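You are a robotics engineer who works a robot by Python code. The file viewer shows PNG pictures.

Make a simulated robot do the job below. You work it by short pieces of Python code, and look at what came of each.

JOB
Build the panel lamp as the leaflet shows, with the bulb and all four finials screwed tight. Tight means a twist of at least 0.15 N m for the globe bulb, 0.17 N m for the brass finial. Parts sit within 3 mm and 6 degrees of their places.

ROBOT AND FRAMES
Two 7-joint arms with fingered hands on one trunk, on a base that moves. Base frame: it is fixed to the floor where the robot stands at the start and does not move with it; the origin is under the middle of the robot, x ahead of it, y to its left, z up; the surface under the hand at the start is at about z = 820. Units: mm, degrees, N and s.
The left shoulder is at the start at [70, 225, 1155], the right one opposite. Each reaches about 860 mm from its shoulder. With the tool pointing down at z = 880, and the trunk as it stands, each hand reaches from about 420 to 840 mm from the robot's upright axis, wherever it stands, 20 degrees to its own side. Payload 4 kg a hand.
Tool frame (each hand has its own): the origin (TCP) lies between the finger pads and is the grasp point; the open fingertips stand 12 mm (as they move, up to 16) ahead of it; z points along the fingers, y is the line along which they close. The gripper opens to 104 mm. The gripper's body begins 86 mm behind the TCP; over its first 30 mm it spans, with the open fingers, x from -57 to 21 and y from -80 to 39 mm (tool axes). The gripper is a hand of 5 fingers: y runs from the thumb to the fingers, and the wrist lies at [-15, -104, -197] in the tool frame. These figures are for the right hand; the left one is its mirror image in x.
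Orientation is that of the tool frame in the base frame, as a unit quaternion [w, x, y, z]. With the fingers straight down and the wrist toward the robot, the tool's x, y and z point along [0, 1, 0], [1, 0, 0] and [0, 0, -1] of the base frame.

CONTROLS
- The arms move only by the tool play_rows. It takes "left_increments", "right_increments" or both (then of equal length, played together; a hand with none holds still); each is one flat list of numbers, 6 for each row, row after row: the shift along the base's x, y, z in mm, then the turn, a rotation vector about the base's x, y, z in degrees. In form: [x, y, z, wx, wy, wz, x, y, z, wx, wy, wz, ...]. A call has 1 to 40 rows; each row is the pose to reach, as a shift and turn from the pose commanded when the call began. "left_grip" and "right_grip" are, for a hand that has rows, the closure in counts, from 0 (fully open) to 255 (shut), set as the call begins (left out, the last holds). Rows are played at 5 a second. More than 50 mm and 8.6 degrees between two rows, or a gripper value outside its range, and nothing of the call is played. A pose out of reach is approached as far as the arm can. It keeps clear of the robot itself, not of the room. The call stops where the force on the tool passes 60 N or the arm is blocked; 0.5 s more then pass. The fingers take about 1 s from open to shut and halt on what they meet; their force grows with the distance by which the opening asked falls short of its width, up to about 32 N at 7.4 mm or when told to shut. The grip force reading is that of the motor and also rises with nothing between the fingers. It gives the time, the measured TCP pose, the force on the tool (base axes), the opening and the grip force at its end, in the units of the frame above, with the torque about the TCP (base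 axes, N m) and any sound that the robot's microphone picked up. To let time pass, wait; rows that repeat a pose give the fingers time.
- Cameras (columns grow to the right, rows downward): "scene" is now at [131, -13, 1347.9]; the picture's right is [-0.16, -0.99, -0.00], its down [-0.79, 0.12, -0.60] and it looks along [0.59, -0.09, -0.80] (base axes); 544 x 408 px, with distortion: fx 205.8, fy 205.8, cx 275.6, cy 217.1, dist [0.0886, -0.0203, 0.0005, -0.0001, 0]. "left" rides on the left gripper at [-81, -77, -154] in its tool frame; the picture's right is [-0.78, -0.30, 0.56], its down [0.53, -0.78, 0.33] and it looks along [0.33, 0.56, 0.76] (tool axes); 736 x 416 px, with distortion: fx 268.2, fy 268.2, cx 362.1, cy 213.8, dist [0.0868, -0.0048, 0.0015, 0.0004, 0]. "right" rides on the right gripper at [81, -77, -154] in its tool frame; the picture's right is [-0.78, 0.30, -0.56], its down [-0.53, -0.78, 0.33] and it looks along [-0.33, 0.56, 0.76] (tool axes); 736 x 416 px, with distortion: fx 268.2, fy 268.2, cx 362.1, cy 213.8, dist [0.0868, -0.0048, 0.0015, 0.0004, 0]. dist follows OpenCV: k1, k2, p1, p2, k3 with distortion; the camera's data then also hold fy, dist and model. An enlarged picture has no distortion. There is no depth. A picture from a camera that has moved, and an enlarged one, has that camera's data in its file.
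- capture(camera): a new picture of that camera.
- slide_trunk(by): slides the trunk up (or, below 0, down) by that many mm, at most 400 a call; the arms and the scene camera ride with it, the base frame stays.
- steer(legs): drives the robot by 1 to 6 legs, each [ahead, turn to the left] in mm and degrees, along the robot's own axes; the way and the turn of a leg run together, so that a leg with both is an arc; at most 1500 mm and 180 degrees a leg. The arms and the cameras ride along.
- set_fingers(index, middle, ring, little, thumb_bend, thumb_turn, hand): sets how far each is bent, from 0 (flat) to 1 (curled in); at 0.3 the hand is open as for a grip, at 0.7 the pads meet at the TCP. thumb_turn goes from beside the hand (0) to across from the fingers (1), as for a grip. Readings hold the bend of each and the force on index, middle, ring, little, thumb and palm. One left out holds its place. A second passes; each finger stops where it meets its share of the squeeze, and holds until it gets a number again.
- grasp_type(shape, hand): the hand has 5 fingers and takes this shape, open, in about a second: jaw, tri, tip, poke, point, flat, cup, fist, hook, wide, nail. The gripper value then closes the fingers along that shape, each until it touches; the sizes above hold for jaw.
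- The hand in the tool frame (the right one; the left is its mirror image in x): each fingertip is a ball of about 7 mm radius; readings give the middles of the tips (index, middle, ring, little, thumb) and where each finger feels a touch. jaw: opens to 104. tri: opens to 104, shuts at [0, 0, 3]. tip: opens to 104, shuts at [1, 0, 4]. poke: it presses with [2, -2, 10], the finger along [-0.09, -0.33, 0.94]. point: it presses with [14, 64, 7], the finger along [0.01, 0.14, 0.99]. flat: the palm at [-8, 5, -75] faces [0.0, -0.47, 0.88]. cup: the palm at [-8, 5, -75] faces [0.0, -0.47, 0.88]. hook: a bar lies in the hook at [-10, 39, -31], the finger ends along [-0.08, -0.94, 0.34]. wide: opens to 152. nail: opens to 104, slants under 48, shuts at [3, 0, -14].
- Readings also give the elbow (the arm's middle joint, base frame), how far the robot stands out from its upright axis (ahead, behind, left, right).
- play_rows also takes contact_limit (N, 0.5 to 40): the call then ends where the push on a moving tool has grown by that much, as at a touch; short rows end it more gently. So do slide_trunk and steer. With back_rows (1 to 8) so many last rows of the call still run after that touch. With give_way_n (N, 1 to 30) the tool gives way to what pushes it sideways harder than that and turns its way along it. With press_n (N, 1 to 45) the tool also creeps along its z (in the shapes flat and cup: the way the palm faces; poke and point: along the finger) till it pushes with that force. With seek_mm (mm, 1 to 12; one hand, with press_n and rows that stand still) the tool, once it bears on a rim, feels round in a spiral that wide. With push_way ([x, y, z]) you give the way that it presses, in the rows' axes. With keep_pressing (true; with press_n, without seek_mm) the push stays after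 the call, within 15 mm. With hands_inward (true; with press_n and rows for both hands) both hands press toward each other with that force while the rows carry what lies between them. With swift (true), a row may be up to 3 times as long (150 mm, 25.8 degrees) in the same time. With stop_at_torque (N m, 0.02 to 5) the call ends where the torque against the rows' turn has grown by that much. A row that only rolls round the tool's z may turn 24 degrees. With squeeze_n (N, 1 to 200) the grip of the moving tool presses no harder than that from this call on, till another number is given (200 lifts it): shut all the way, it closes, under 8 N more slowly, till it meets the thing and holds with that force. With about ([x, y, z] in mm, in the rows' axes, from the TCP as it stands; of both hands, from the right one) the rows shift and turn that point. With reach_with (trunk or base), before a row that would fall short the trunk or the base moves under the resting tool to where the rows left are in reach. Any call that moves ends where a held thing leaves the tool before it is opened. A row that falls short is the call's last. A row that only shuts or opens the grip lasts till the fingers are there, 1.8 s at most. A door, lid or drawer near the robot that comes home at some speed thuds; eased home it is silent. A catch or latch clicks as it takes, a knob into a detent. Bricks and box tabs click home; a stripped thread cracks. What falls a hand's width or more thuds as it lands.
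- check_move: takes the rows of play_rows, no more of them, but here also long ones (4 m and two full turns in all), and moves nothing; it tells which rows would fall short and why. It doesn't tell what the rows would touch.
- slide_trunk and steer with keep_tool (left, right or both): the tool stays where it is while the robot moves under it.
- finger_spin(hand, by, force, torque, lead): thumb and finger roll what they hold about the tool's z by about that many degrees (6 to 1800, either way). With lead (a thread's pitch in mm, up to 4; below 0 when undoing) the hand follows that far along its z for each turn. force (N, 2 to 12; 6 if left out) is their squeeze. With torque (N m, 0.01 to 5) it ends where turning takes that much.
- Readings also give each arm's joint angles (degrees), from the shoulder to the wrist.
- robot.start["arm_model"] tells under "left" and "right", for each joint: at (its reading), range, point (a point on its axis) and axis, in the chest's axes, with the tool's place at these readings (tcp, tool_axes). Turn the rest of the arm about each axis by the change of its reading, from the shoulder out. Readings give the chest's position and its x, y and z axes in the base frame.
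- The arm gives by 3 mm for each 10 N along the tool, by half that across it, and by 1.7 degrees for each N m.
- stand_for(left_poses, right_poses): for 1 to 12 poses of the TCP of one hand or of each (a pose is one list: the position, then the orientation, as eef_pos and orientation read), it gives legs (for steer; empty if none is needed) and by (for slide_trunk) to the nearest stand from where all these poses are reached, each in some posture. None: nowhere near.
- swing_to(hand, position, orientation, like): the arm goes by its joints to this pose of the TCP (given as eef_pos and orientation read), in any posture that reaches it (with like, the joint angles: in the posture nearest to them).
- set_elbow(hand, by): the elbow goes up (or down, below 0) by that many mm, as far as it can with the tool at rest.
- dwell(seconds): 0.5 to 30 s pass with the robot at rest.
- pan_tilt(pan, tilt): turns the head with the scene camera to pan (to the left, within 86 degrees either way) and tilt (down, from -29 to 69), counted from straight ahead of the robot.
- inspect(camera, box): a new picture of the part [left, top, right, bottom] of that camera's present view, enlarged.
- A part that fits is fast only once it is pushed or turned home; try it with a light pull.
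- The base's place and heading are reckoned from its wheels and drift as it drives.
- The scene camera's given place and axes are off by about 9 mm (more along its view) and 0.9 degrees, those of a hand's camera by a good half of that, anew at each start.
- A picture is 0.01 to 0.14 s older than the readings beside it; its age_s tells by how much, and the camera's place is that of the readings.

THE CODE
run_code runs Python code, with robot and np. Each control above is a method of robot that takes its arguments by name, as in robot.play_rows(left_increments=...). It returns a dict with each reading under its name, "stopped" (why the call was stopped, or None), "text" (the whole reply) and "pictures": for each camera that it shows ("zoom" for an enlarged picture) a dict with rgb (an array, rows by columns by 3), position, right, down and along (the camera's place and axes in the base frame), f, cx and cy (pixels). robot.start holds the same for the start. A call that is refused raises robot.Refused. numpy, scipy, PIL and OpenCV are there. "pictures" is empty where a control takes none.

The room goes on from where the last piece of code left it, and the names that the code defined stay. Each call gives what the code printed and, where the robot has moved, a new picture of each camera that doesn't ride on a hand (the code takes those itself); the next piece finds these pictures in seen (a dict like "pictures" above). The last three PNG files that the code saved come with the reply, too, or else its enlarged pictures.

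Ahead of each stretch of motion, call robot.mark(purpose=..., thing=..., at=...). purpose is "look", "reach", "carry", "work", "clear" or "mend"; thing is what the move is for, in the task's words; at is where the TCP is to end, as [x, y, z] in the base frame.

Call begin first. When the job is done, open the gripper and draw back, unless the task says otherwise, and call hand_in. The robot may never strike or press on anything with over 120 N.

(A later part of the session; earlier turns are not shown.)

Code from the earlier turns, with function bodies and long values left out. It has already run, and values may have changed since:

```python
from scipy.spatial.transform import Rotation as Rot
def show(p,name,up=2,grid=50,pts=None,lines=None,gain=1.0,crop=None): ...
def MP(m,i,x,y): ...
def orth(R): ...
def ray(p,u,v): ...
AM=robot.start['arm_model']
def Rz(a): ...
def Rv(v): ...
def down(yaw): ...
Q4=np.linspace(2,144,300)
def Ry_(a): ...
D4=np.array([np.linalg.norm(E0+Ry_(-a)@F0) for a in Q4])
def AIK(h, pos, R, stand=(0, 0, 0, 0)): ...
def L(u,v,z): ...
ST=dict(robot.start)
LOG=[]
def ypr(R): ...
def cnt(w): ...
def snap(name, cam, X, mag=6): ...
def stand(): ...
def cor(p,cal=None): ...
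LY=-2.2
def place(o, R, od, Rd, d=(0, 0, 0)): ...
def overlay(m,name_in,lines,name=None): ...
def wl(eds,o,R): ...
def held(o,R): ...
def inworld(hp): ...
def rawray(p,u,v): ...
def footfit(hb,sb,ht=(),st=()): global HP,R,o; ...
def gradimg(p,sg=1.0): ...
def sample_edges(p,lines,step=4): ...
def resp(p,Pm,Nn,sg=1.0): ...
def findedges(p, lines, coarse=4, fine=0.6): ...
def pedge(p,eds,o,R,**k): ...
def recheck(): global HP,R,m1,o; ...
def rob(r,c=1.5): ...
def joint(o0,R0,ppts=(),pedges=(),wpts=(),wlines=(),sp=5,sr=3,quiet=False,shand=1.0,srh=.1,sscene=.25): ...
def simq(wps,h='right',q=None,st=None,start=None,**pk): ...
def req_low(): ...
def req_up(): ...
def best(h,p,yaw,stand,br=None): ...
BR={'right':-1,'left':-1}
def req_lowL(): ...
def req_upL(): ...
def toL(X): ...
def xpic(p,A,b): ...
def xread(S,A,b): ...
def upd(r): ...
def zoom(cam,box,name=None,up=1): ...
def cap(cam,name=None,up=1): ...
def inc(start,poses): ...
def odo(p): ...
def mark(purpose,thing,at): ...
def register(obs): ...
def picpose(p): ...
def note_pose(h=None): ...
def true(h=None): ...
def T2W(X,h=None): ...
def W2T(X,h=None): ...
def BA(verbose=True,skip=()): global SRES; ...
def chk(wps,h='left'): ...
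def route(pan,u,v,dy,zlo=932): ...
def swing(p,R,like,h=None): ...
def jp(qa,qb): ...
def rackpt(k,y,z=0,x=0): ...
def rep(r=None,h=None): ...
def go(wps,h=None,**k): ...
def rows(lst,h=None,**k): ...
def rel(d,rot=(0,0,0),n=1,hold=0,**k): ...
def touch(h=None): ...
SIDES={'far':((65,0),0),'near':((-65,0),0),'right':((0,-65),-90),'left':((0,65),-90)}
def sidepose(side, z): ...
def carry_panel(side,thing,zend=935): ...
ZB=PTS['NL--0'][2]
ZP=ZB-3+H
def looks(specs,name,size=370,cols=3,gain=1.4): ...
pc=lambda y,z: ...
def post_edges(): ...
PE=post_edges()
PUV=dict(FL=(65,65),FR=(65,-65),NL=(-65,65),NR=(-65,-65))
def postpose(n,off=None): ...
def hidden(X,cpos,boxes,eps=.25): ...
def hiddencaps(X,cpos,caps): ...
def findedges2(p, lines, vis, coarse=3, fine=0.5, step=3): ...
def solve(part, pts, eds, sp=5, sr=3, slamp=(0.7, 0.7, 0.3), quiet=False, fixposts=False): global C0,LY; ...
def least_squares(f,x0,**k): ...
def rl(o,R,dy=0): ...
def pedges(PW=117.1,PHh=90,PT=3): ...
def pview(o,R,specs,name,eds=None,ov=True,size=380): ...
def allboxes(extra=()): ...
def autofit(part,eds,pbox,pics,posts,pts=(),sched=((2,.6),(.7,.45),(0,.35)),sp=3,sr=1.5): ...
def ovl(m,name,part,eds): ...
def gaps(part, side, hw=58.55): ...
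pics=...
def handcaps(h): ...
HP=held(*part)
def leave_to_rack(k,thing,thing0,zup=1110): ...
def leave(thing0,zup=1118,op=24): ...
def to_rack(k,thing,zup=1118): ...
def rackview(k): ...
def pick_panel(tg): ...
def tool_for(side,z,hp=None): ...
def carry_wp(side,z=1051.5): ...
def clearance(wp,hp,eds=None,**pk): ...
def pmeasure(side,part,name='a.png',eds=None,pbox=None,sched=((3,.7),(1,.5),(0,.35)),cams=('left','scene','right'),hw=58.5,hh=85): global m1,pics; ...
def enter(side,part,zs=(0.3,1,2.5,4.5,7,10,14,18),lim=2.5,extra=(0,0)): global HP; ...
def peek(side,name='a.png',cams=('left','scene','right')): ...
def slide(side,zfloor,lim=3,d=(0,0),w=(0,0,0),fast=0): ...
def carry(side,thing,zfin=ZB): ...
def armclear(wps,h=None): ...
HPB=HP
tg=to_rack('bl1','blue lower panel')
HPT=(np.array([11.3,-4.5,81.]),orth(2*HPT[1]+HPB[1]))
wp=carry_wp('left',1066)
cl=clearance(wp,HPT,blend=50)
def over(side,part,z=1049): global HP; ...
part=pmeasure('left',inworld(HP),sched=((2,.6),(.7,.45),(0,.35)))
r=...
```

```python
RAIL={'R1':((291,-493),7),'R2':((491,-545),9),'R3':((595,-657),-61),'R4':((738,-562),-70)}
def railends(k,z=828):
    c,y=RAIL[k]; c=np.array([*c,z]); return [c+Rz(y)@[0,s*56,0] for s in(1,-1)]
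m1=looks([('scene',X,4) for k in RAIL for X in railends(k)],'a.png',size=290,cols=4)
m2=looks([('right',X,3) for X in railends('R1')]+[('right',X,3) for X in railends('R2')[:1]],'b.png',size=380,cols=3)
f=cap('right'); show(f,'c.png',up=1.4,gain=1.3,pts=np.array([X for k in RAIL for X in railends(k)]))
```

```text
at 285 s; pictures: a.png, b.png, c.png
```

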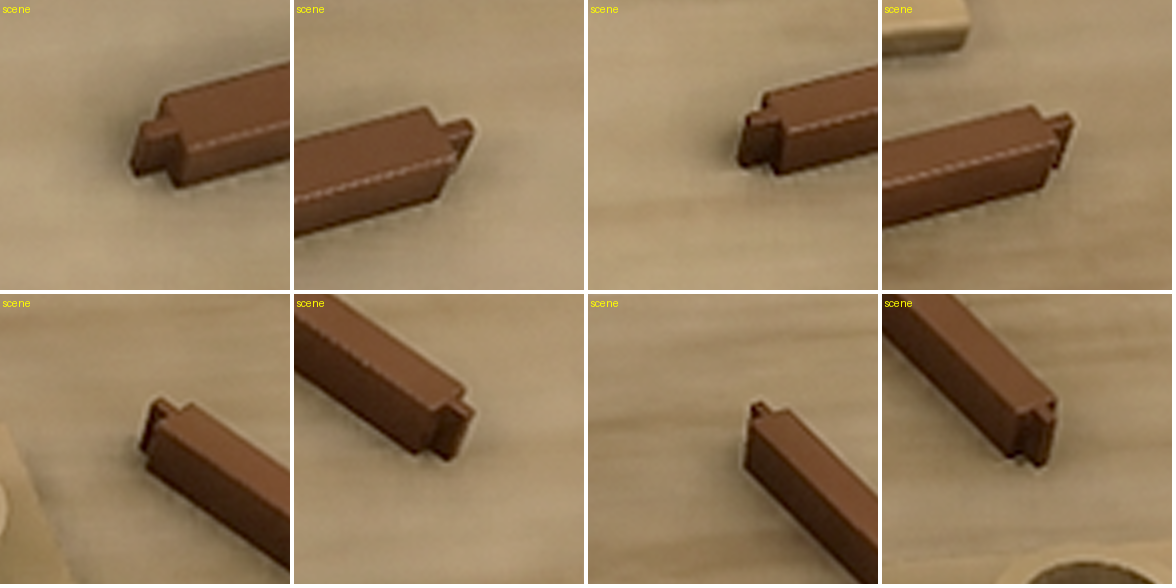

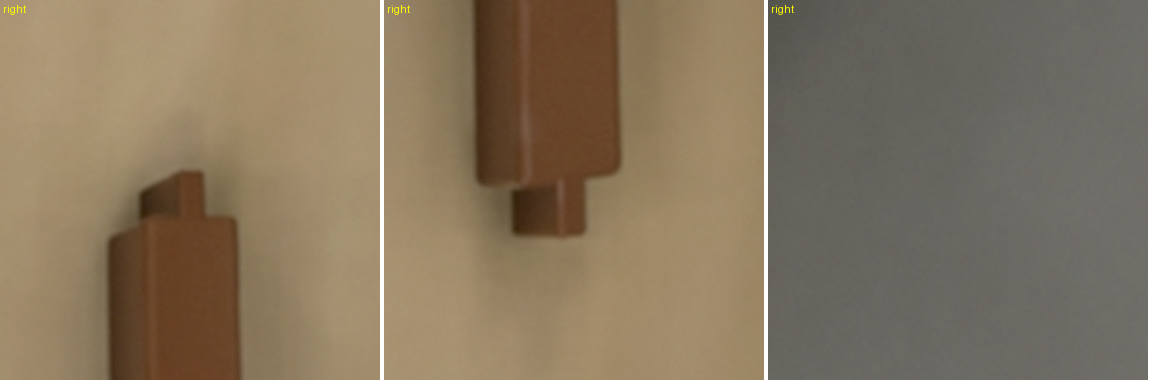

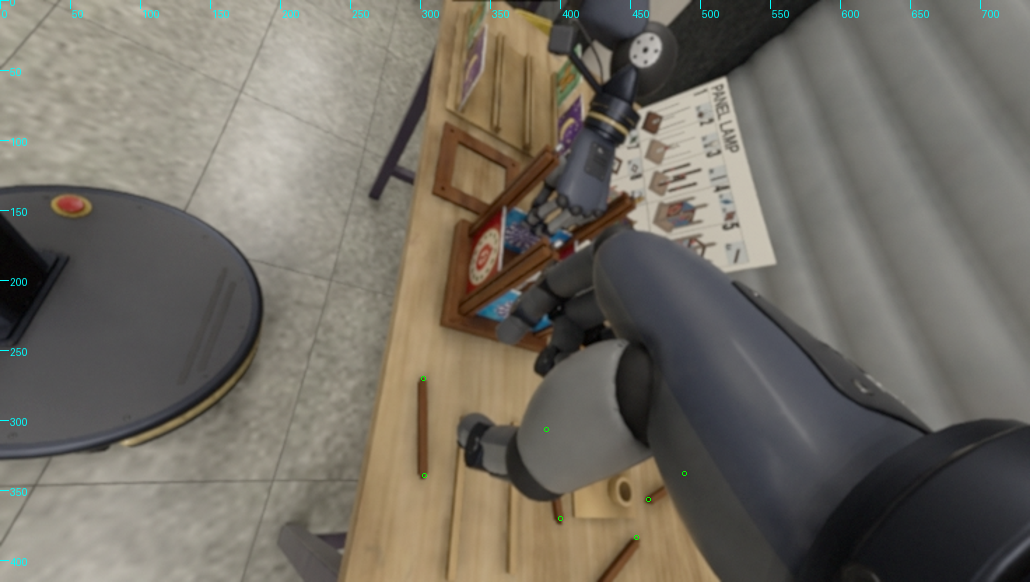

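```python
RP={'R1':[('b',-1,1,1,MP(m1,0,186,148)),('b',1,1,1,MP(m1,0,164,97)),('b',-1,1,0,MP(m1,0,177,187)),('t',-1,1,1,MP(m1,0,146,135)),('t',1,1,1,MP(m1,0,141,124)),('t',-1,1,0,MP(m1,0,135,177)),
 ('b',1,-1,1,MP(m1,1,429,107)),('b',-1,-1,1,MP(m1,1,453,157)),('b',-1,-1,0,MP(m1,1,438,198)),('t',1,-1,1,MP(m1,1,469,119)),('t',-1,-1,1,MP(m1,1,475,131)),
 ('b',-1,1,1,MP(m2,0,151,216)),('b',1,1,1,MP(m2,0,237,217)),('b',-1,1,0,MP(m2,0,109,238)),('t',-1,1,1,MP(m2,0,181,171)),('t',1,1,1,MP(m2,0,203,171)),('t',-1,1,0,MP(m2,0,140,192)),
 ('b',-1,-1,1,MP(m2,1,528,182)),('b',1,-1,1,MP(m2,1,620,171)),('b',-1,-1,0,MP(m2,1,478,185)),('t',-1,-1,1,MP(m2,1,563,237)),('t',1,-1,1,MP(m2,1,585,235)),('t',-1,-1,0,MP(m2,1,513,236))],
 'R2':[('b',-1,1,1,MP(m1,2,786,131)),('b',1,1,1,MP(m1,2,765,94)),('b',-1,1,0,MP(m1,2,777,175)),('t',-1,1,0,MP(m1,2,741,168)),('b',1,-1,1,MP(m1,3,1032,105)),('b',-1,-1,1,MP(m1,3,1057,142)),('b',-1,-1,0,MP(m1,3,1043,187)),('t',1,-1,1,MP(m1,3,1069,113))],
 'R3':[('b',1,1,1,MP(m1,4,191,404)),('b',-1,1,1,MP(m1,4,156,426)),('b',-1,1,0,MP(m1,4,146,465)),('b',-1,-1,1,MP(m1,5,431,412)),('b',1,-1,1,MP(m1,5,466,388)),('b',-1,-1,0,MP(m1,5,415,455)),('t',-1,-1,0,MP(m1,5,450,461))],
 'R4':[('b',1,1,1,MP(m1,6,788,409)),('b',-1,1,1,MP(m1,6,753,423)),('b',-1,1,0,MP(m1,6,746,466)),('b',-1,-1,1,MP(m1,7,1019,414)),('b',1,-1,1,MP(m1,7,1056,399)),('b',-1,-1,0,MP(m1,7,1008,459)),('t',-1,-1,0,MP(m1,7,1039,468))]}
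rys={k:[ray(*a[4]) for a in v] for k,v in RP.items()}
def f(x):
    W,H,Lb,Lt,Tw,zt=x[:6]; out=[]
    for j,k in enumerate(RP):
        cx,cy,yw=x[6+3*j:9+3*j]
        for a,(o_,d_) in zip(RP[k],rys[k]):
            X=np.array([cx,cy,zt])+Rz(yw)@[a[1]*(W if a[0]=='b' else Tw)/2,a[2]*(Lb if a[0]=='b' else Lt),a[3]*H]; out+=list(np.cross(X-o_,d_))
    return np.array(out)
s=least_squares(f,[10,12,54,58.5,3,822]+[a for k in RP for a in(*RAIL[k][0],RAIL[k][1])]); print(s.x.round(2)); print(np.linalg.norm(s.fun.reshape(-1,3),axis=1).round(2))
for j,k in enumerate(RP): RAIL[k]=(tuple(s.x[6+3*j:8+3*j]),s.x[8+3*j])
print(stand(),ST['right_joint angles'],np.array(AM['right']['range']).tolist())
```

```text
[   8.93   10.83   53.47   58.3     2.27  822.43  289.79 -494.24    6.75  491.52 -549.36    8.51  597.22 -660.27  -61.1   739.05 -566.57  -71.87]
[0.9  0.49 0.61 1.03 0.64 0.51 0.74 1.14 0.55 0.63 0.82 0.61 0.5  0.87 0.73 0.68 0.92 0.33 0.52 0.89 0.45 0.64 0.93 0.16 0.21 0.16 0.09 0.24 0.24 0.21 0.17
 0.11 0.56 0.76 0.47 0.17 0.12 0.33 0.29 0.25 0.22 0.21 0.21 0.17 0.26]
(np.float64(-173.99556656146441), np.float64(-238.2237006504254), np.float64(-0.5847089984677175), np.float64(107.80000000000041)) [51.1, 79.8, -32.0, 125.0, 112.8, -76.5, -26.3] [[-66.0, 170.0], [-23.0, 147.0], [-147.0, 147.0], [2.0, 144.0], [-164.0, 164.0], [-115.0, 115.0], [-172.0, 172.0]]
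at 285 s; pictures: none, as the robot has not moved
```

```python
print([l for l in LOG[-1]['text'].split('\n') if l.startswith(('stands out','robot x','trunk'))],BR)
def railtool(k,flip=0,z=835):
    c,y=RAIL[k]; y=y+180*flip; return np.array([*c,z])+Rz(y)@[0,12,0],y
def railplace(side,z,yaw):
    (u,v),dy=SIDES[side]; return L(u,v,z)+Rz(LY+yaw)@[0,12,0],LY+yaw
def ev(st,br=-1):
    a=[[best('right',*railtool(k,f_),st,br) for f_ in(0,1)] for k in RAIL]
    b=[min(best('right',*railplace(s,z,yw),st,br) for z in(955,1085)) for s,yw in(('far',0),('near',0),('left',90),('right',90))]
    return a,b
for st in [stand(),(-100,-239,-.6,100),(-50,-239,-.6,100),(-20,-239,-.6,100),(-20,-239,-.6,40),(10,-239,-.6,100),(10,-239,-.6,40),(40,-239,-.6,60),(-20,-260,-15,60),(10,-260,-15,60)]:
    print(np.round(st),ev(st),ev(st,1))
```

```text
['trunk travel left (down, up): [-758.0, 182.0]', 'robot x, y, heading: [-169.9, -233.7, -0.3]', 'stands out: [633.0, 270.0, 428.0, 622.0]'] {'right': -1, 'left': -1}
[-174. -238.   -1.  108.] ([[28, 16], [65, -1], [-1, -1], [-1, -1]], [40, 28, 42, 47]) ([[5, 16], [23, -1], [-1, -1], [-1, -1]], [28, 22, 30, 39])
[-100. -239.   -1.  100.] ([[15, 19], [55, -1], [-1, -1], [-1, -1]], [33, 17, 46, 38]) ([[-1, 19], [29, -1], [-1, -1], [-1, -1]], [25, 17, 14, 28])
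[ -50. -239.   -1.  100.] ([[9, 22], [44, 11], [48, -1], [-1, -1]], [29, 9, 35, 27]) ([[-1, 22], [22, 11], [28, -1], [-1, -1]], [23, 9, 9, 21])
[ -20. -239.   -1.  100.] ([[5, 19], [38, 5], [45, -1], [-1, -1]], [25, 5, 29, 21]) ([[-1, 19], [18, 13], [26, -1], [-1, -1]], [22, 5, 4, 16])
[ -20. -239.   -1.   40.] ([[-1, 15], [32, 5], [39, -1], [-1, -1]], [23, 5, 29, 21]) ([[-1, 15], [25, 5], [29, -1], [-1, -1]], [23, 5, 1, 17])
[  10. -239.   -1.  100.] ([[2, 20], [33, 10], [42, -1], [-1, -1]], [19, 1, 23, 14]) ([[2, 20], [16, 14], [23, -1], [-1, -1]], [19, 1, 2, 12])
[  10. -239.   -1.   40.] ([[-1, 16], [26, 6], [37, -1], [-1, -1]], [20, 2, 23, 15]) ([[-1, 16], [22, 6], [27, -1], [-1, -1]], [20, 2, -1, 13])
[  40. -239.   -1.   60.] ([[-1, 19], [23, 9], [36, -1], [-1, -1]], [15, -1, 18, 10]) ([[-1, 19], [17, 9], [24, -1], [-1, -1]], [15, -1, 0, 8])
[ -20 -260  -15   60] ([[6, 12], [44, -1], [42, -1], [-1, -1]], [27, 16, 32, 35]) ([[-1, 12], [26, -1], [32, -1], [-1, -1]], [27, 16, 11, 23])
[  10 -260  -15   60] ([[2, 13], [38, 5], [39, -1], [-1, -1]], [27, 7, 34, 28]) ([[-1, 13], [22, 6], [26, -1], [-1, -1]], [27, 7, 5, 19])
at 285 s; pictures: none, as the robot has not moved
```

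```python
for st in [(-20,-239,-.6,100),(10,-239,-.6,40),(40,-239,-.6,60),(40,-239,-.6,0),(70,-239,-.6,0)]:
    for f_ in(0,1):
        p_,y_=railtool('R4',f_); q,el,mg=AIK('right',p_,down(y_),st)
        print(st,f_,len(q),(q[np.argmax(mg)].round(),mg.max().round()) if len(q) else '')
print(D4.max(),D4[np.argmin(abs(Q4-35))],D4[np.argmin(abs(Q4-25))])
def ev2(st):
    a,b=ev(st); return min(min(max(x) for x in a),min(b)),a,b
res=[]
for x in(-80,-50,-20,10,40):
    for y in(-200,-240,-280,-330):
        for hd in(10,0,-10,-20,-30):
            for tr in(0,60):
                res.append((ev2((x,y,hd,tr)),(x,y,hd,tr)))
res.sort(key=lambda a:-a[0][0])
for a in res[:12]: print(a)
```

```text
(-20, -239, -0.6, 100) 0 0 
(-20, -239, -0.6, 100) 1 0 
(10, -239, -0.6, 40) 0 0 
(10, -239, -0.6, 40) 1 0 
(40, -239, -0.6, 60) 0 89 (array([  80.,   15., -115.,   34.,   68.,  -71.,  104.]), np.float64(32.0))
(40, -239, -0.6, 60) 1 0 
(40, -239, -0.6, 0) 0 89 (array([  85.,   20., -109.,   44.,   64.,  -79.,  104.]), np.float64(36.0))
(40, -239, -0.6, 0) 1 0 
(70, -239, -0.6, 0) 0 64 (array([  87.,   26., -110.,   58.,   63.,  -81.,  111.]), np.float64(34.0))
(70, -239, -0.6, 0) 1 0 
641.2498950641974 622.7452311900787 633.6776649258508
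((11, [[-1, 16], [13, 9], [24, 24], [28, -1]], [22, 13, 27, 11]), (40, -330, 0, 0))
((9, [[-1, 13], [12, 9], [25, 24], [28, -1]], [15, 9, 23, 9]), (10, -330, 10, 0))
((4, [[-1, 14], [14, 9], [27, 20], [29, -1]], [19, 4, 21, 9]), (40, -280, 0, 0))
((3, [[-1, 8], [6, 11], [23, 27], [24, -1]], [16, 8, 19, 3]), (40, -330, 10, 0))
((2, [[-1, 18], [19, 14], [36, 23], [36, -1]], [16, 2, 19, 8]), (10, -280, 10, 60))
((2, [[-1, 19], [20, 13], [32, 22], [33, -1]], [17, 2, 22, 10]), (40, -280, 0, 60))
((1, [[-1, 12], [14, 9], [28, 20], [29, -1]], [16, 1, 17, 7]), (10, -280, 10, 0))
((1, [[-1, 19], [18, 13], [30, 27], [34, -1]], [17, 1, 25, 10]), (10, -330, 10, 60))
((0, [[-1, 13], [14, 15], [34, 27], [31, -1]], [11, 0, 14, 2]), (40, -280, 10, 60))
((0, [[-1, 14], [13, 15], [28, 33], [30, -1]], [12, 0, 20, 5]), (40, -330, 10, 60))
((-1, [[-1, 15], [36, 11], [44, -1], [-1, -1]], [23, 1, 29, 25]), (-80, -200, 10, 0))
((-1, [[4, 20], [42, 14], [50, -1], [-1, -1]], [24, 2, 30, 26]), (-80, -200, 10, 60))
at 285 s; pictures: none, as the robot has not moved
```

```python
def camview(h,P,Q,Xs):
    s=1 if h=='right' else -1; c=P+Q@[81*s,-77,-154]
    rt,dn,al=(np.array([[-.78,-.30,.56],[.53,-.78,.33],[.33,.56,.76]]) if h=='left' else np.array([[-.78,.30,-.56],[-.53,-.78,.33],[-.33,.56,.76]]))@Q.T
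    T=np.array([[-9*-s,19,4],[9*-s,19,4],[-25*s,-5,-60],[-37*s,-5,-66],[0,-19,3]]); cp=[(T[4],T[4]+[0,-14,-22],11),(T[4]+[0,-14,-22],[0,-36,-52],13),([0,-36,-52],[0,-40,-95],21)]
    for i,x in enumerate((6,-11,-28,-43)): mid=np.array([T[i][0],max(T[i][1],5)+22,-38]); cp+=[(T[i],mid,11),(mid,[s*x,25,-80],12)]
    cp+=[([-s*5,15,-85],[-s*5,-60,-140],27),([-s*32,15,-85],[-s*25,-60,-140],27),([-s*15,-60,-140],[-s*15,-104,-197],40)]
    cp=[(P+Q@np.array(a,float),P+Q@np.array(b,float),r+8) for a,b,r in cp]; Xs=np.array(Xs); d=Xs-c; z=d@al
    u,v=268*(d@rt)/z,268*(d@dn)/z; return (z>50)&(abs(u)<300)&(abs(v)<175)&~hiddencaps(Xs,c,cp),np.linalg.norm(d,axis=1)
TOPS=[L(*PUV[n],ZP) for n in PUV]; res=[]; sQ=stand()
for x in range(230,400,30):
  for y in range(-110,60,30):
    for z in(1060,1100,1140):
      for yw in(0,-15,-30,-45,-60):
        P=np.array([x,y,z],float); mg=best('left',P,yw,sQ)
        if mg<12: continue
        a,da=camview('left',P,down(yw),TOPS); b,db=camview('left',P+[205,0,-50],down(yw),TOPS)
        res.append((int(a.sum()+b.sum()),int(da.mean()),int(db.mean()),(x,y,z,yw),mg,a.astype(int).tolist(),b.astype(int).tolist()))
res.sort(key=lambda a:(-a[0],a[1]+a[2]))
for a in res[:25]: print(a)
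```

```text
(6, 372, 247, (260, -110, 1100, -45), 12, [1, 1, 1, 1], [1, 0, 1, 0])
(6, 386, 268, (260, -80, 1100, -45), 12, [1, 1, 1, 1], [1, 0, 1, 0])
(6, 390, 290, (290, -110, 1140, -60), 25, [0, 1, 1, 1], [1, 1, 1, 0])
(6, 407, 293, (260, -110, 1140, -60), 18, [0, 1, 1, 1], [1, 1, 1, 0])
(6, 410, 294, (260, -80, 1140, -45), 14, [1, 1, 1, 1], [1, 0, 1, 0])
(6, 425, 314, (260, -50, 1140, -45), 14, [1, 1, 1, 1], [1, 0, 1, 0])
(6, 440, 318, (230, -80, 1140, -60), 13, [0, 1, 1, 1], [1, 1, 1, 0])
(5, 320, 248, (350, -110, 1100, -45), 31, [1, 1, 1, 1], [1, 0, 0, 0])
(5, 318, 251, (350, -110, 1140, -15), 26, [1, 1, 1, 1], [1, 0, 0, 0])
(5, 332, 246, (320, -110, 1140, -15), 20, [1, 1, 1, 1], [1, 0, 0, 0])
(5, 335, 244, (320, -110, 1100, -45), 25, [1, 1, 1, 1], [1, 0, 0, 0])
(5, 348, 243, (290, -110, 1140, -15), 14, [1, 1, 1, 1], [1, 0, 0, 0])
(5, 333, 261, (350, -110, 1140, -30), 28, [1, 1, 1, 1], [1, 0, 0, 0])
(5, 353, 244, (290, -110, 1100, -45), 18, [1, 1, 1, 1], [1, 0, 0, 0])
(5, 348, 257, (320, -110, 1140, -30), 22, [1, 1, 1, 1], [1, 0, 0, 0])
(5, 336, 282, (380, -110, 1140, -45), 39, [1, 1, 1, 1], [1, 0, 0, 0])
(5, 364, 256, (290, -110, 1140, -30), 16, [1, 1, 1, 1], [1, 0, 0, 0])
(5, 346, 277, (350, -80, 1140, -30), 28, [1, 1, 1, 1], [1, 0, 0, 0])
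(5, 348, 276, (350, -110, 1140, -45), 33, [1, 1, 1, 1], [1, 0, 0, 0])
(5, 366, 264, (290, -110, 1100, -60), 23, [0, 1, 1, 1], [1, 0, 1, 0])
(5, 360, 274, (320, -80, 1140, -30), 22, [1, 1, 1, 1], [1, 0, 0, 0])
(5, 362, 273, (320, -110, 1140, -45), 26, [1, 1, 1, 1], [1, 0, 0, 0])
(5, 376, 273, (290, -80, 1140, -30), 16, [1, 1, 1, 1], [1, 0, 0, 0])
(5, 350, 301, (380, -110, 1140, -60), 45, [1, 1, 1, 1], [1, 0, 0, 0])
(5, 351, 301, (380, -80, 1140, -45), 39, [1, 1, 1, 1], [1, 0, 0, 0])
at 285 s; pictures: none, as the robot has not moved
```

```python
P,Q=true(); PARKL=np.array([290,-50,1140.])
wp=[([P[0],P[1],1118],Q),(PARKL,down(-45))]; r=go(wp,check=True)
if 'every row is in reach' in r['text']:
    mark('clear','blue lower panel',PARKL); rel([0,0,0],grip=cnt(24),hold=1,quiet=True); go(wp,v=38)
HAND='right'
tg,yw=railtool('R1'); wp=[(tg+[0,0,90],down(yw)),(tg+[0,0,35],down(yw))]; go(wp,check=True); print(simq(wp+[(tg,down(yw))]).round().astype(int))
f=cap('left'); show(f,'a.png',up=1.4,gain=1.3)
m1=looks([('scene',L(0,0,920),.9),('left',L(0,0,920),.9),('right',L(0,0,920),.7)],'b.png')
```

```text
14 rows: every row is in reach
left fingertips at the last pose, as now bent (base frame): [[289.0, -52.0, 1134.0], [302.0, -41.0, 1134.0], [307.0, -23.0, 1204.0], [314.0, -13.0, 1209.0], [286.0, -37.0, 1136.0]]
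t=290.2 stop=None pos=[ 289.07  -48.95 1138.2 ] ypr=[-45.07   0.06   0.15] F=[0.3, -0.1, 0.1] T=[-0.02, 0.01, 0.01] open=21.6 gf=0.1 ff=[0.0, 0.0, 0.0, 0.1, 0.1, 0.0] q=[85, 66, -70, 123, 89, -68, 14] chest=1265.2000000000003
   > left joints allow a turn about the tool's z of: [180.0, -170.0]
13 rows: every row is in reach
right fingertips at the last pose, as now bent (base frame): [[319.0, -474.0, 867.0], [290.0, -486.0, 919.0], [289.0, -503.0, 926.0], [289.0, -515.0, 933.0], [266.0, -479.0, 868.0]]
[[ 48  80 -31 126 110 -74 -25]
 [ 45  81 -33 128 105 -69 -19]
 [ 43  82 -36 129  97 -63 -11]
 [ 40  81 -38 130  87 -59  -1]
 [ 38  79 -41 131  76 -58  10]
 [ 36  76 -43 131  65 -58  21]
 [ 34  72 -45 130  54 -59  32]
 [ 32  68 -47 129  44 -62  41]
 [ 29  63 -48 127  35 -66  49]
 [ 26  60 -50 123  29 -64  52]
 [ 24  58 -52 119  25 -60  53]
 [ 22  57 -53 117  22 -58  53]
 [ 22  56 -53 115  21 -57  53]]
at 290 s; pictures: scene, a.png, b.png
```

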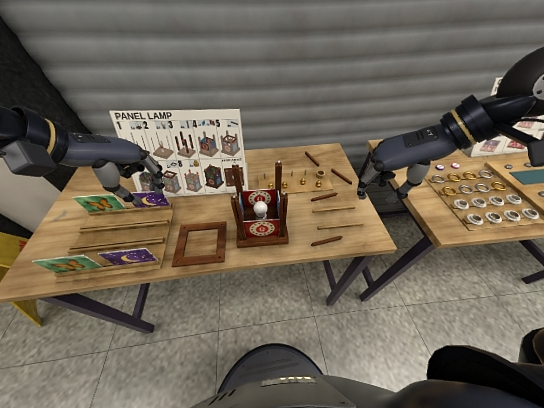

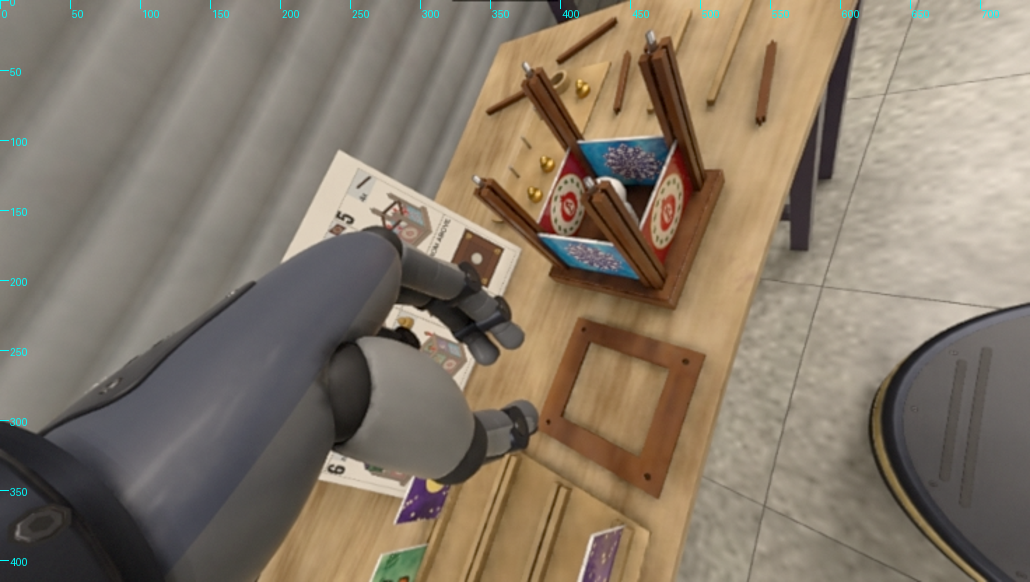

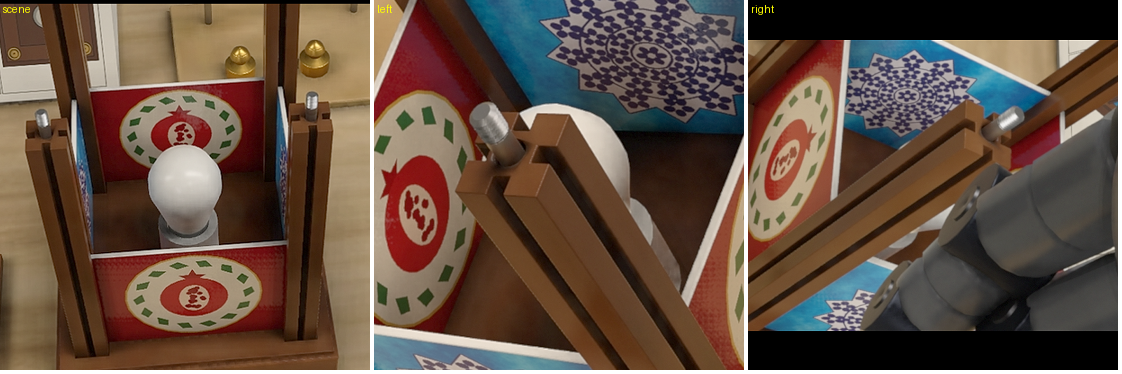

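```python
RW,RH,RLB,RLT,RTW=10,12,54,58.5,3
def redges():
    w,t=RW/2-.15,RTW/2-.1; E=[]
    for s in(1,-1):
        for x in(-1,1):
            for z in(.15,RH-.15): E+=[((x*w,s*RLB,z),(x*w,s*(RLB-14),z)),((x*w,s*(RLB-14),z),(x*w,s*5,z)),((x*t,s*RLB,z),(x*t,s*RLT,z))]
            E+=[((x*w,s*(RLB-.15),0),(x*w,s*(RLB-.15),RH)),((x*t,s*(RLT-.1),0),(x*t,s*(RLT-.1),RH))]
            for z in(.1,RH-.1): E+=[((x*t,s*RLB,z),(x*w,s*RLB,z))]
        for z in(.1,RH-.1): E+=[((-t,s*RLT,z),(t,s*RLT,z))]
    return E
RAILB=[((0,0,RH/2),(RW/2-.15,RLB-.15,RH/2-.15)),((0,0,RH/2),(RTW/2-.1,RLT-.1,RH/2-.15))]
ZT=822.2
def railpose(k): c,y=RAIL[k]; return np.array([*c,ZT]),Rz(y)
def rview(k,cams=('right','scene')):
    o,R=railpose(k); sp=[(c,o+R@[0,s*52,6],2.5) for c in cams for s in(1,-1)]+[(c,o+R@[0,12,20],1.2) for c in cams]
    m=looks(sp,'a.png',size=380); overlay(m,'a.png',[wl(redges(),o,R)]*len(m)); return m
tg,yw=railtool('R1'); mark('reach','rail',tg)
upd(robot.grasp_type(shape='tri',hand='right'))
go([(tg+[0,0,90],down(yw)),(tg+[0,0,30],down(yw))],grip=cnt(28),v=38); touch()
m1=rview('R1'); print(true()[0]-tg)
```

```text
t=294.1 stop=None pos=[ 287.75 -482.34  864.6 ] ypr=[ 6.93  0.09 -0.08] F=[-0.3, -0.3, 0.1] T=[-0.02, 0.01, 0.02] open=26.7 gf=0.0 ff=[0.1, 0.1, 0.0, 0.0, 0.1, 0.1] q=[24, 59, -52, 120, 25, -60, 53] chest=1261.6000000000001
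   > right joints allow a turn about the tool's z of: [70.0, -220.0]
['right_fingertips: [[8.7, 20.7, 3.7], [-9.0, 21.0, 4.2], [-25.0, -7.2, -56.0], [-36.5, -8.9, -61.7], [0.0, -22.1, 2.8]]']
[ 0.1  -0.27 30.28]
at 294 s; pictures: scene, a.png
```

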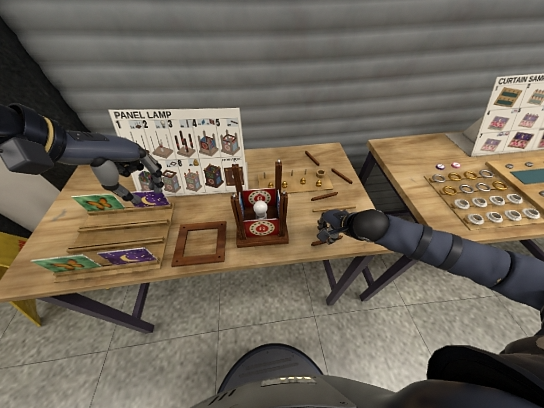

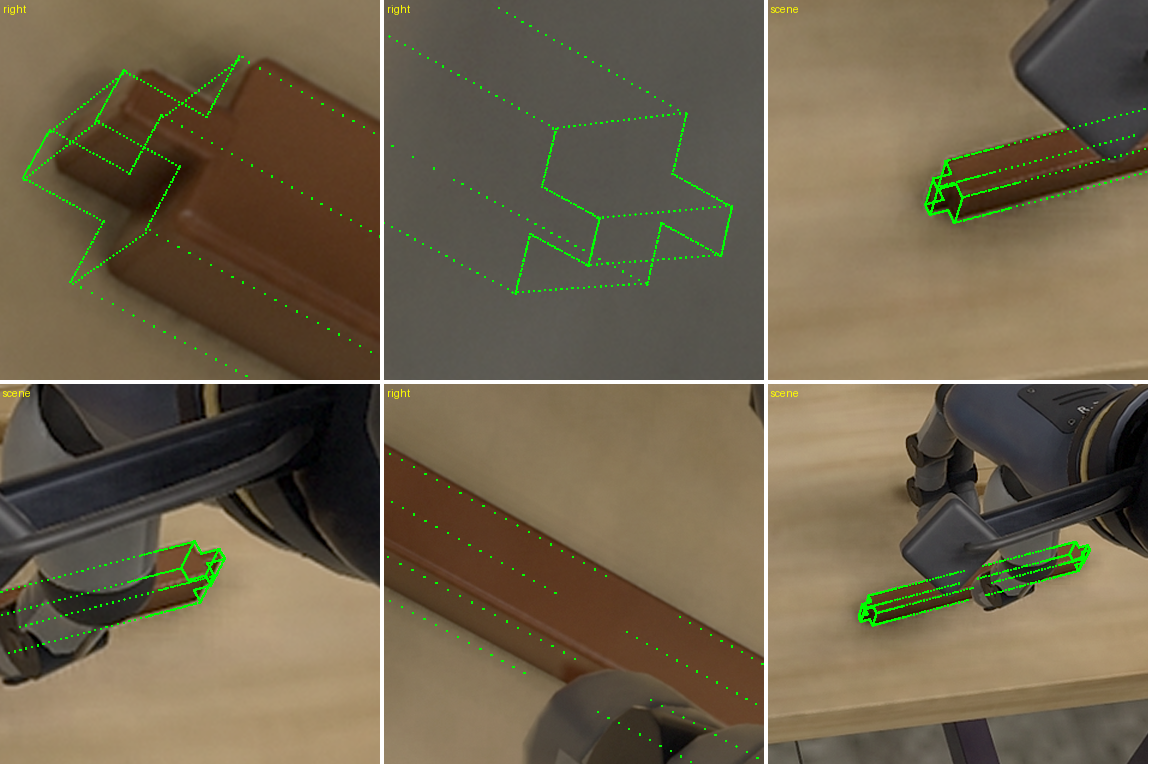

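```python
def pick_rail(tg,yw,z=834.4):
    t=np.r_[tg[:2],z]; go([(t+[0,0,5],down(yw))],v=15,quiet=True); P,Q=true()
    d=t-P; rows([d*.5,d,d],contact_limit=2); rel([0,0,0],grip=255,squeeze_n=7,hold=3); touch(); print('true',true()[0])
def pick_rail(tg,yw,z=834.4):
    t=np.r_[tg[:2],z]; go([(t,down(yw))],v=8,acc=6,contact_limit=3); rel([0,0,0],grip=255,squeeze_n=7,hold=3); touch(); print('true',true()[0])
pick_rail(tg+[.3,-.7,0],yw); m1=rview('R1')
```

```text
t=295.7 stop=None pos=[ 288.75 -482.85  833.6 ] ypr=[ 6.93  0.09 -0.08] F=[0.4, -1.0, 0.5] T=[0.02, 0.01, -0.01] open=26.7 gf=0.0 ff=[0.1, 0.0, 0.1, 0.0, 0.0, 0.0] q=[22, 57, -53, 116, 22, -57, 53] chest=1261.6000000000001
   > right joints allow a turn about the tool's z of: [100.0, -220.0]
t=297.6 stop=None pos=[ 288.65 -482.75  834.1 ] ypr=[ 6.93  0.09 -0.08] F=[-0.3, 0.3, 1.4] T=[-0.01, 0.0, -0.03] open=2.5 gf=6.1 ff=[4.9, 3.1, 0.0, 0.0, 7.6, 0.0] q=[22, 57, -53, 116, 22, -57, 53] chest=1261.6000000000001
   > right joints allow a turn about the tool's z of: [100.0, -220.0]
['right_fingertips: [[9.5, 7.8, 4.4], [-9.1, 9.1, 3.7], [-25.6, -7.1, -61.9], [-35.9, -7.6, -67.1], [-0.3, -12.4, 2.9]]', 'right_touch: [[9.2, 1.8, 5.5], [-9.6, 3.1, 3.7], -, -, [-0.6, -7.0, 3.0]]']
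true [ 289.34 -482.33  834.56]
at 298 s; pictures: scene, a.png
```

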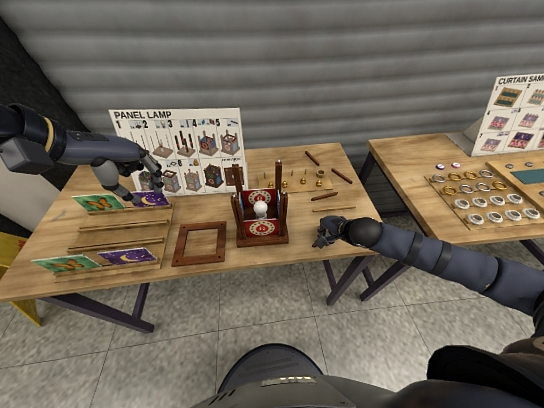

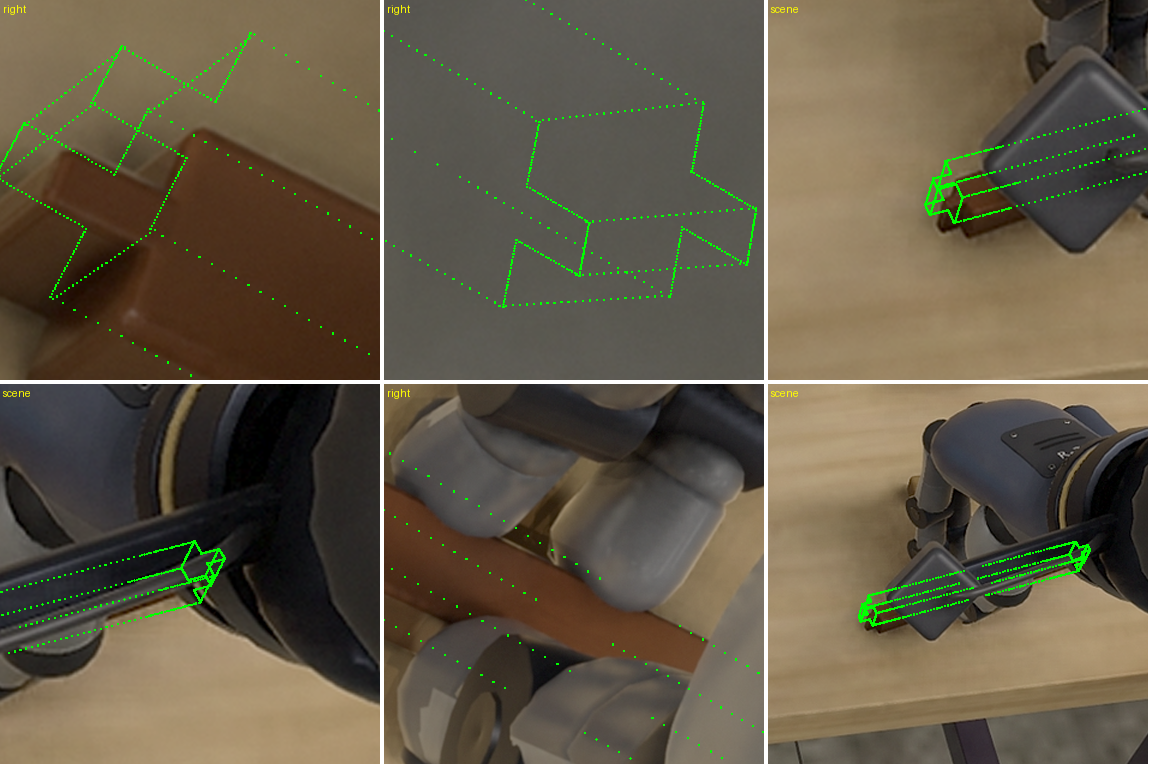

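```python
def touchhold(k):
    l=[l for l in LOG[-1]['text'].split('\n') if l.startswith('right_touch')][0]; a=np.array(eval(l.split(':')[1].replace('-,','').replace(', -]',']')),float)
    sl=(a[0,1]-a[1,1])/(a[0,0]-a[1,0])*.7; y0=((a[0,1]+a[1,1])/2+a[2,1])/2; P,Q=true(); o,R=railpose(k); x=(Q.T@(o-P))[0]
    o2=P+Q@[x,y0+sl*x,0]; o2[2]=ZT; return o2,Rz(ypr(Q)[0]-np.degrees(np.arctan(sl)))
def rfit(part,cams=('right','scene','left'),name='a.png',sched=((2.5,.7),(1,.5),(0,.4)),sr=1.5):
    global m1,pics
    o,R=part; m1=looks([(c,o+R@[0,s*50,6],2 if c=='right' else 3.5) for s in(1,-1) for c in cams],name,size=380,cols=len(cams)); pics=[a[0] for a in m1]+[snap('x','right',o+R@[0,18,6])]
    part=autofit(part,redges(),RAILB,pics,[],sched=sched,sr=sr); overlay(m1,name,[wl(redges(),*part)]*len(m1),'ov_'+name); print(part[0],np.degrees(Rot.from_matrix(part[1]).as_rotvec()),'hold',held(*part)[0]); return part
g=touchhold('R1'); print(g[0],np.degrees(Rot.from_matrix(g[1]).as_rotvec())); part=rfit(g)
```

```text
[ 289.09 -494.34  822.2 ] [0.  0.  9.7]
lamp [ 396.29 -280.65] -3.86 posts {'FL': [0.0, -0.0, 0.5], 'FR': [0.0, 0.0, -0.0], 'NL': [-0.0, 0.0, 0.2], 'NR': [-0.0, -0.0, -0.1]} 
 views [('left', [-0.54, 0.06, -0.12, 0.01, 0.05, -0.05]), ('right', [-0.08, 0.0, -0.15, 0.0, -0.02, 0.01]), ('scene', [0.04, -0.0, 0.02, -0.0, -0.0, 0.0])]
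 edges {('left', 'part'): (199, 0.09), ('right', 'part'): (368, 0.05), ('scene', 'part'): (64, 0.25)}
[ 290.26 -494.46  820.85] [-0.82 -1.61 11.07] hold [-12.49  -1.25  14.01]
at 298 s; pictures: a.png, ov_a.png
```

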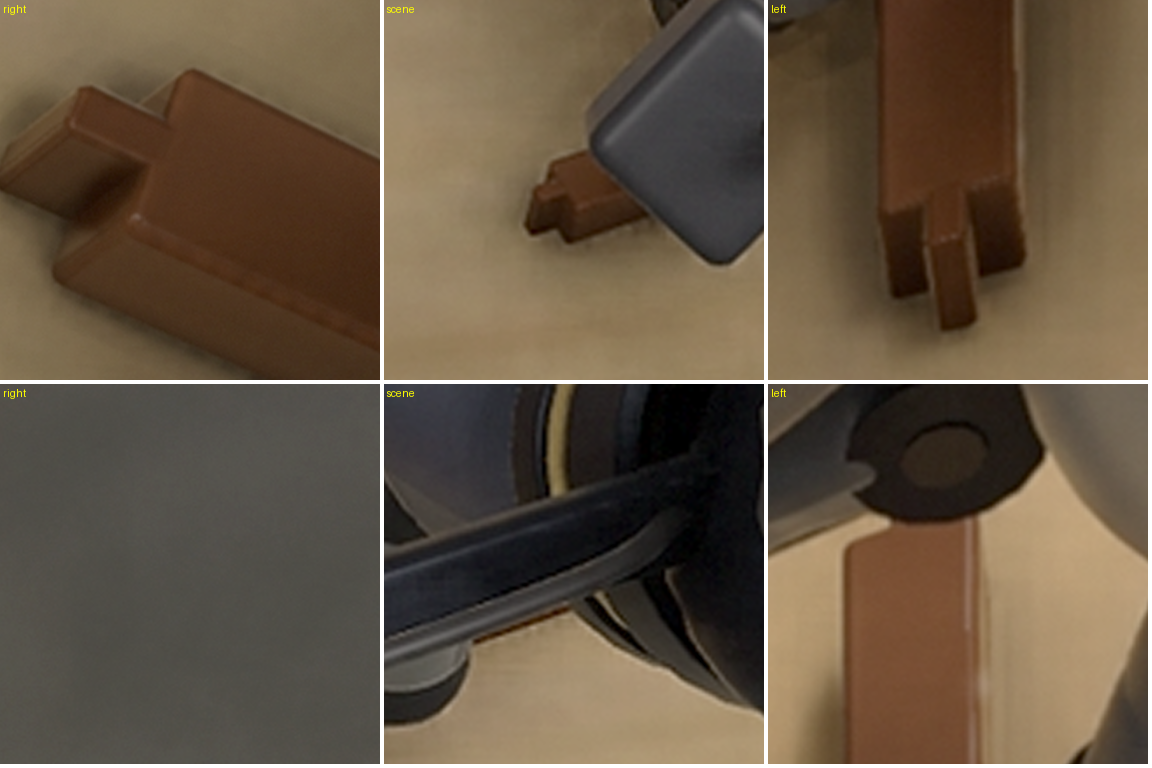

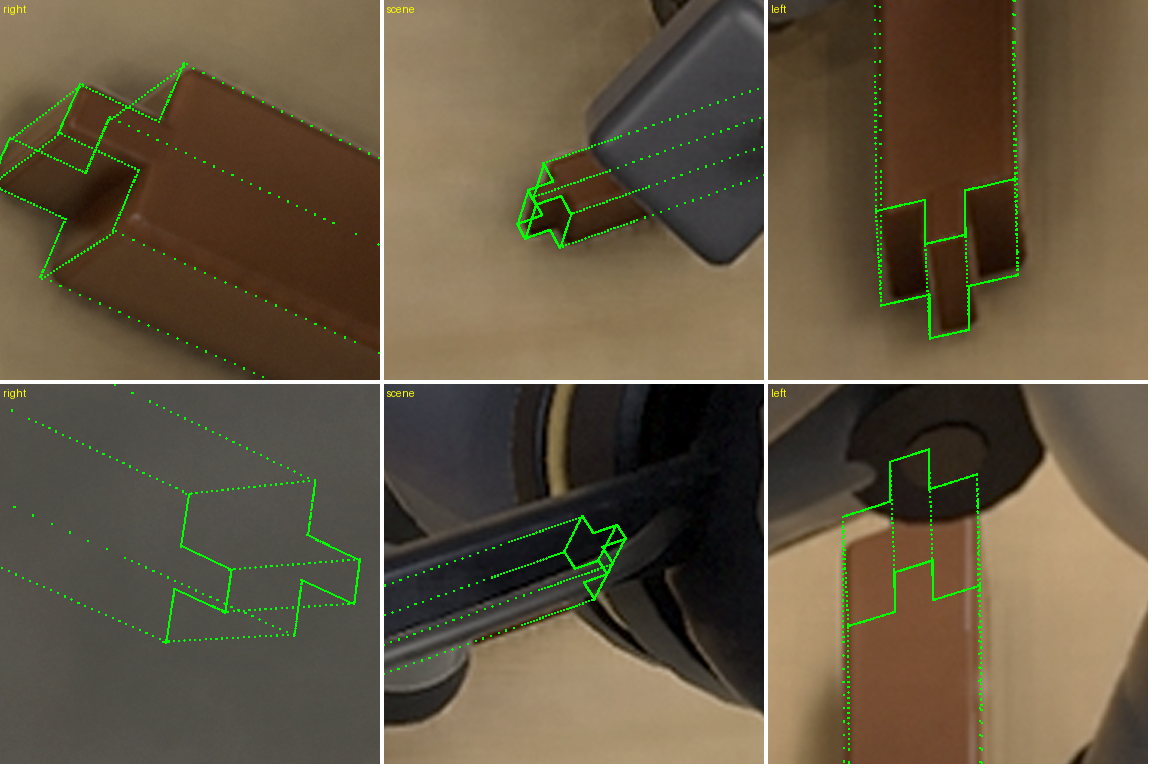

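```python
RDIM=np.array([10,12,54,58.5,3,.8,.5])
def rcore(dm):
    W,H,Lb,Lt,Tw,r,rt=dm; E=[]; w,t=W/2-r,Tw/2-rt
    for s in(1,-1):
        for x in(-1,1):
            for zs in(-1,1):
                z=H/2+zs*(H/2-r); zt=H/2+zs*(H/2-rt)
                E+=[((x*w,s*(Lb-r),z),(x*w,s*(Lb-14),z),(x,0,0),(0,0,zs),r),((x*w,s*(Lb-14),z),(x*w,s*2,z),(x,0,0),(0,0,zs),r),((x*t,s*Lb,zt),(x*t,s*(Lt-rt),zt),(x,0,0),(0,0,zs),rt),((x*Tw/2,s*(Lb-r),z),(x*w,s*(Lb-r),z),(0,s,0),(0,0,zs),r)]
            E+=[((x*w,s*(Lb-r),r),(x*w,s*(Lb-r),H-r),(x,0,0),(0,s,0),r),((x*t,s*(Lt-rt),rt),(x*t,s*(Lt-rt),H-rt),(x,0,0),(0,s,0),rt)]
        for zs in(-1,1): zt=H/2+zs*(H/2-rt); E+=[((-t,s*(Lt-rt),zt),(t,s*(Lt-rt),zt),(0,s,0),(0,0,zs),rt)]
    return [tuple(np.array(a,float) for a in e[:4])+(e[4],) for e in E]
def rsil(cb,dm=None,ids=False):
    out=[];Id=[]
    for i,(A,B,n1,n2,r) in enumerate(rcore(RDIM if dm is None else dm)):
        d=cb-(A+B)/2; a,b=n1@d,n2@d
        if a*b>=0: continue
        m=abs(b)*n1+abs(a)*n2; m/=np.linalg.norm(m); out.append((A+r*m,B+r*m)); Id.append((i,m))
    return (out,Id) if ids else out
def railboxes():
    W,H,Lb,Lt,Tw,r,rt=RDIM; return [((0,0,H/2),(W/2-r*.3,Lb-r*.3,H/2-r*.3)),((0,0,H/2),(Tw/2-rt*.3,Lt-rt*.3,H/2-rt*.3))]
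def camin(p,o,R): return R.T@(cor(p)['position']-o)
def ovr(m,name,part,posts=False,pre='ov_'):
    Ls=[]
    for a in m:
        l=wl(rsil(camin(a[0],*part)),*part)
        if posts:
            for n in PUV: l+=wl(PE[:20],*postpose(n))
        Ls.append(l)
    overlay(m,name,Ls,pre+name)
# manual outline points first, to get the size
def sp_(i,pts_): return [MP(m1,i,*q) for q in pts_]
core=rcore(RDIM)
def eid(n1,n2,s,tongue,mid=False):
    for i,(A,B,a,b,r) in enumerate(core):
        if tuple(a)==n1 and tuple(b)==n2 and np.sign(A[1])==s and (r<.7)==tongue: return i
man=[(eid((1,0,0),(0,0,1),1,False),sp_(0,[(210,75),(290,114),(370,153)])),(eid((-1,0,0),(0,0,-1),1,False),sp_(0,[(70,286),(160,331),(245,375)])),
 (eid((1,0,0),(0,0,1),1,True),sp_(0,[(100,91),(135,107)])),(eid((-1,0,0),(0,0,-1),1,True),sp_(0,[(15,195),(55,213)])),(eid((1,0,0),(0,1,0),1,True),sp_(0,[(72,94),(40,121),(15,142)])),(eid((1,0,0),(0,1,0),1,False),sp_(0,[(178,75),(150,97)])),
 (eid((1,0,0),(0,1,0),1,False),sp_(2,[(880,225),(888,280)])),(eid((0,1,0),(0,0,-1),1,False),sp_(2,[(905,296),(1005,269)])),(eid((0,1,0),(0,0,-1),1,True),sp_(2,[(958,328)])),(eid((1,0,0),(0,0,1),1,False),sp_(2,[(879,30),(879,170)])),(eid((-1,0,0),(0,0,-1),1,False),sp_(2,[(1024,40),(1025,230)])),
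 (eid((0,-1,0),(0,0,1),-1,False),sp_(5,[(862,539),(882,533)])),(eid((1,0,0),(0,0,1),-1,False),sp_(5,[(842,570),(843,740)])),(eid((-1,0,0),(0,0,-1),-1,False),sp_(5,[(989,650),(990,750)])),
 (eid((-1,0,0),(0,0,-1),1,False),sp_(1,[(580,240),(640,219)])),(eid((1,0,0),(0,0,1),1,False),sp_(1,[(560,157),(585,149)])),(eid((-1,0,0),(0,0,-1),-1,False),sp_(4,[(485,640),(560,613)]))]
def dimfit(obs,part,dm0,sd):
    o0,R0=part; cams=sorted({ob[0]['cam'] for i,m_,ob in obs}); rs=[ray(*ob) for i,m_,ob in obs]
    def f(x):
        C=rcore(x[6:13]); o,R=o0+x[:3],Rv(x[3:6])@R0; out=[]
        for (i,m_,ob),(c,d) in zip(obs,rs):
            A,B,n1,n2,r=C[i]; e=R@(B-A); n=np.cross(d,e); n/=np.linalg.norm(n); n*=np.sign(n@R@m_); c=c+x[13+3*cams.index(ob[0]['cam']):][:3]; out.append((o+R@A-c)@n+r)
        return np.r_[rob(np.array(out)/.1,2),x[:3]/3,x[3:6]/5,(x[6:13]-dm0)/sd,x[13:]/np.repeat([.3 if c=='scene' else 1 for c in cams],3)]
    s=least_squares(f,np.r_[np.zeros(6),dm0,np.zeros(3*len(cams))]); x=s.x; print('dims',x[6:13].round(2),'shift',x[13:].round(1),'res',(s.fun[:len(obs)]*.1).round(2)); return (o0+x[:3],Rv(x[3:6])@R0),x[6:13]
obs=[(i,core[i][2]+core[i][3],ob) for i,l in man for ob in l]
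part2,dm=dimfit(obs,part,RDIM,np.array([1,1,1,1,.5,.3,.3])); print(part2[0],np.degrees(Rot.from_matrix(Rz(-11)@part2[1]).as_rotvec()))
RD0=RDIM.copy(); RDIM=dm; ovr(m1,'a.png',part2)
```

```text
dims [ 9.8  11.75 53.41 58.05  2.69  0.76  0.54] shift [ 0.3  0.1  0.2 -0.  -0.1 -0.  -0.  -0.  -0. ] res [ 0.01  0.01 -0.    0.14 -0.03 -0.21  0.01 -0.02  0.    0.03 -0.04  0.01  0.05 -0.03  0.   -0.02 -0.02 -0.04  0.07 -0.02  0.14  0.1   0.02  0.14 -0.03  0.04
 -0.06 -0.06 -0.07 -0.03 -0.01 -0.01 -0.06  0.03 -0.06  0.06]
[ 289.91 -494.02  820.5 ] [-0.08  1.38  0.2 ]
at 298 s; pictures: ov_a.png
```

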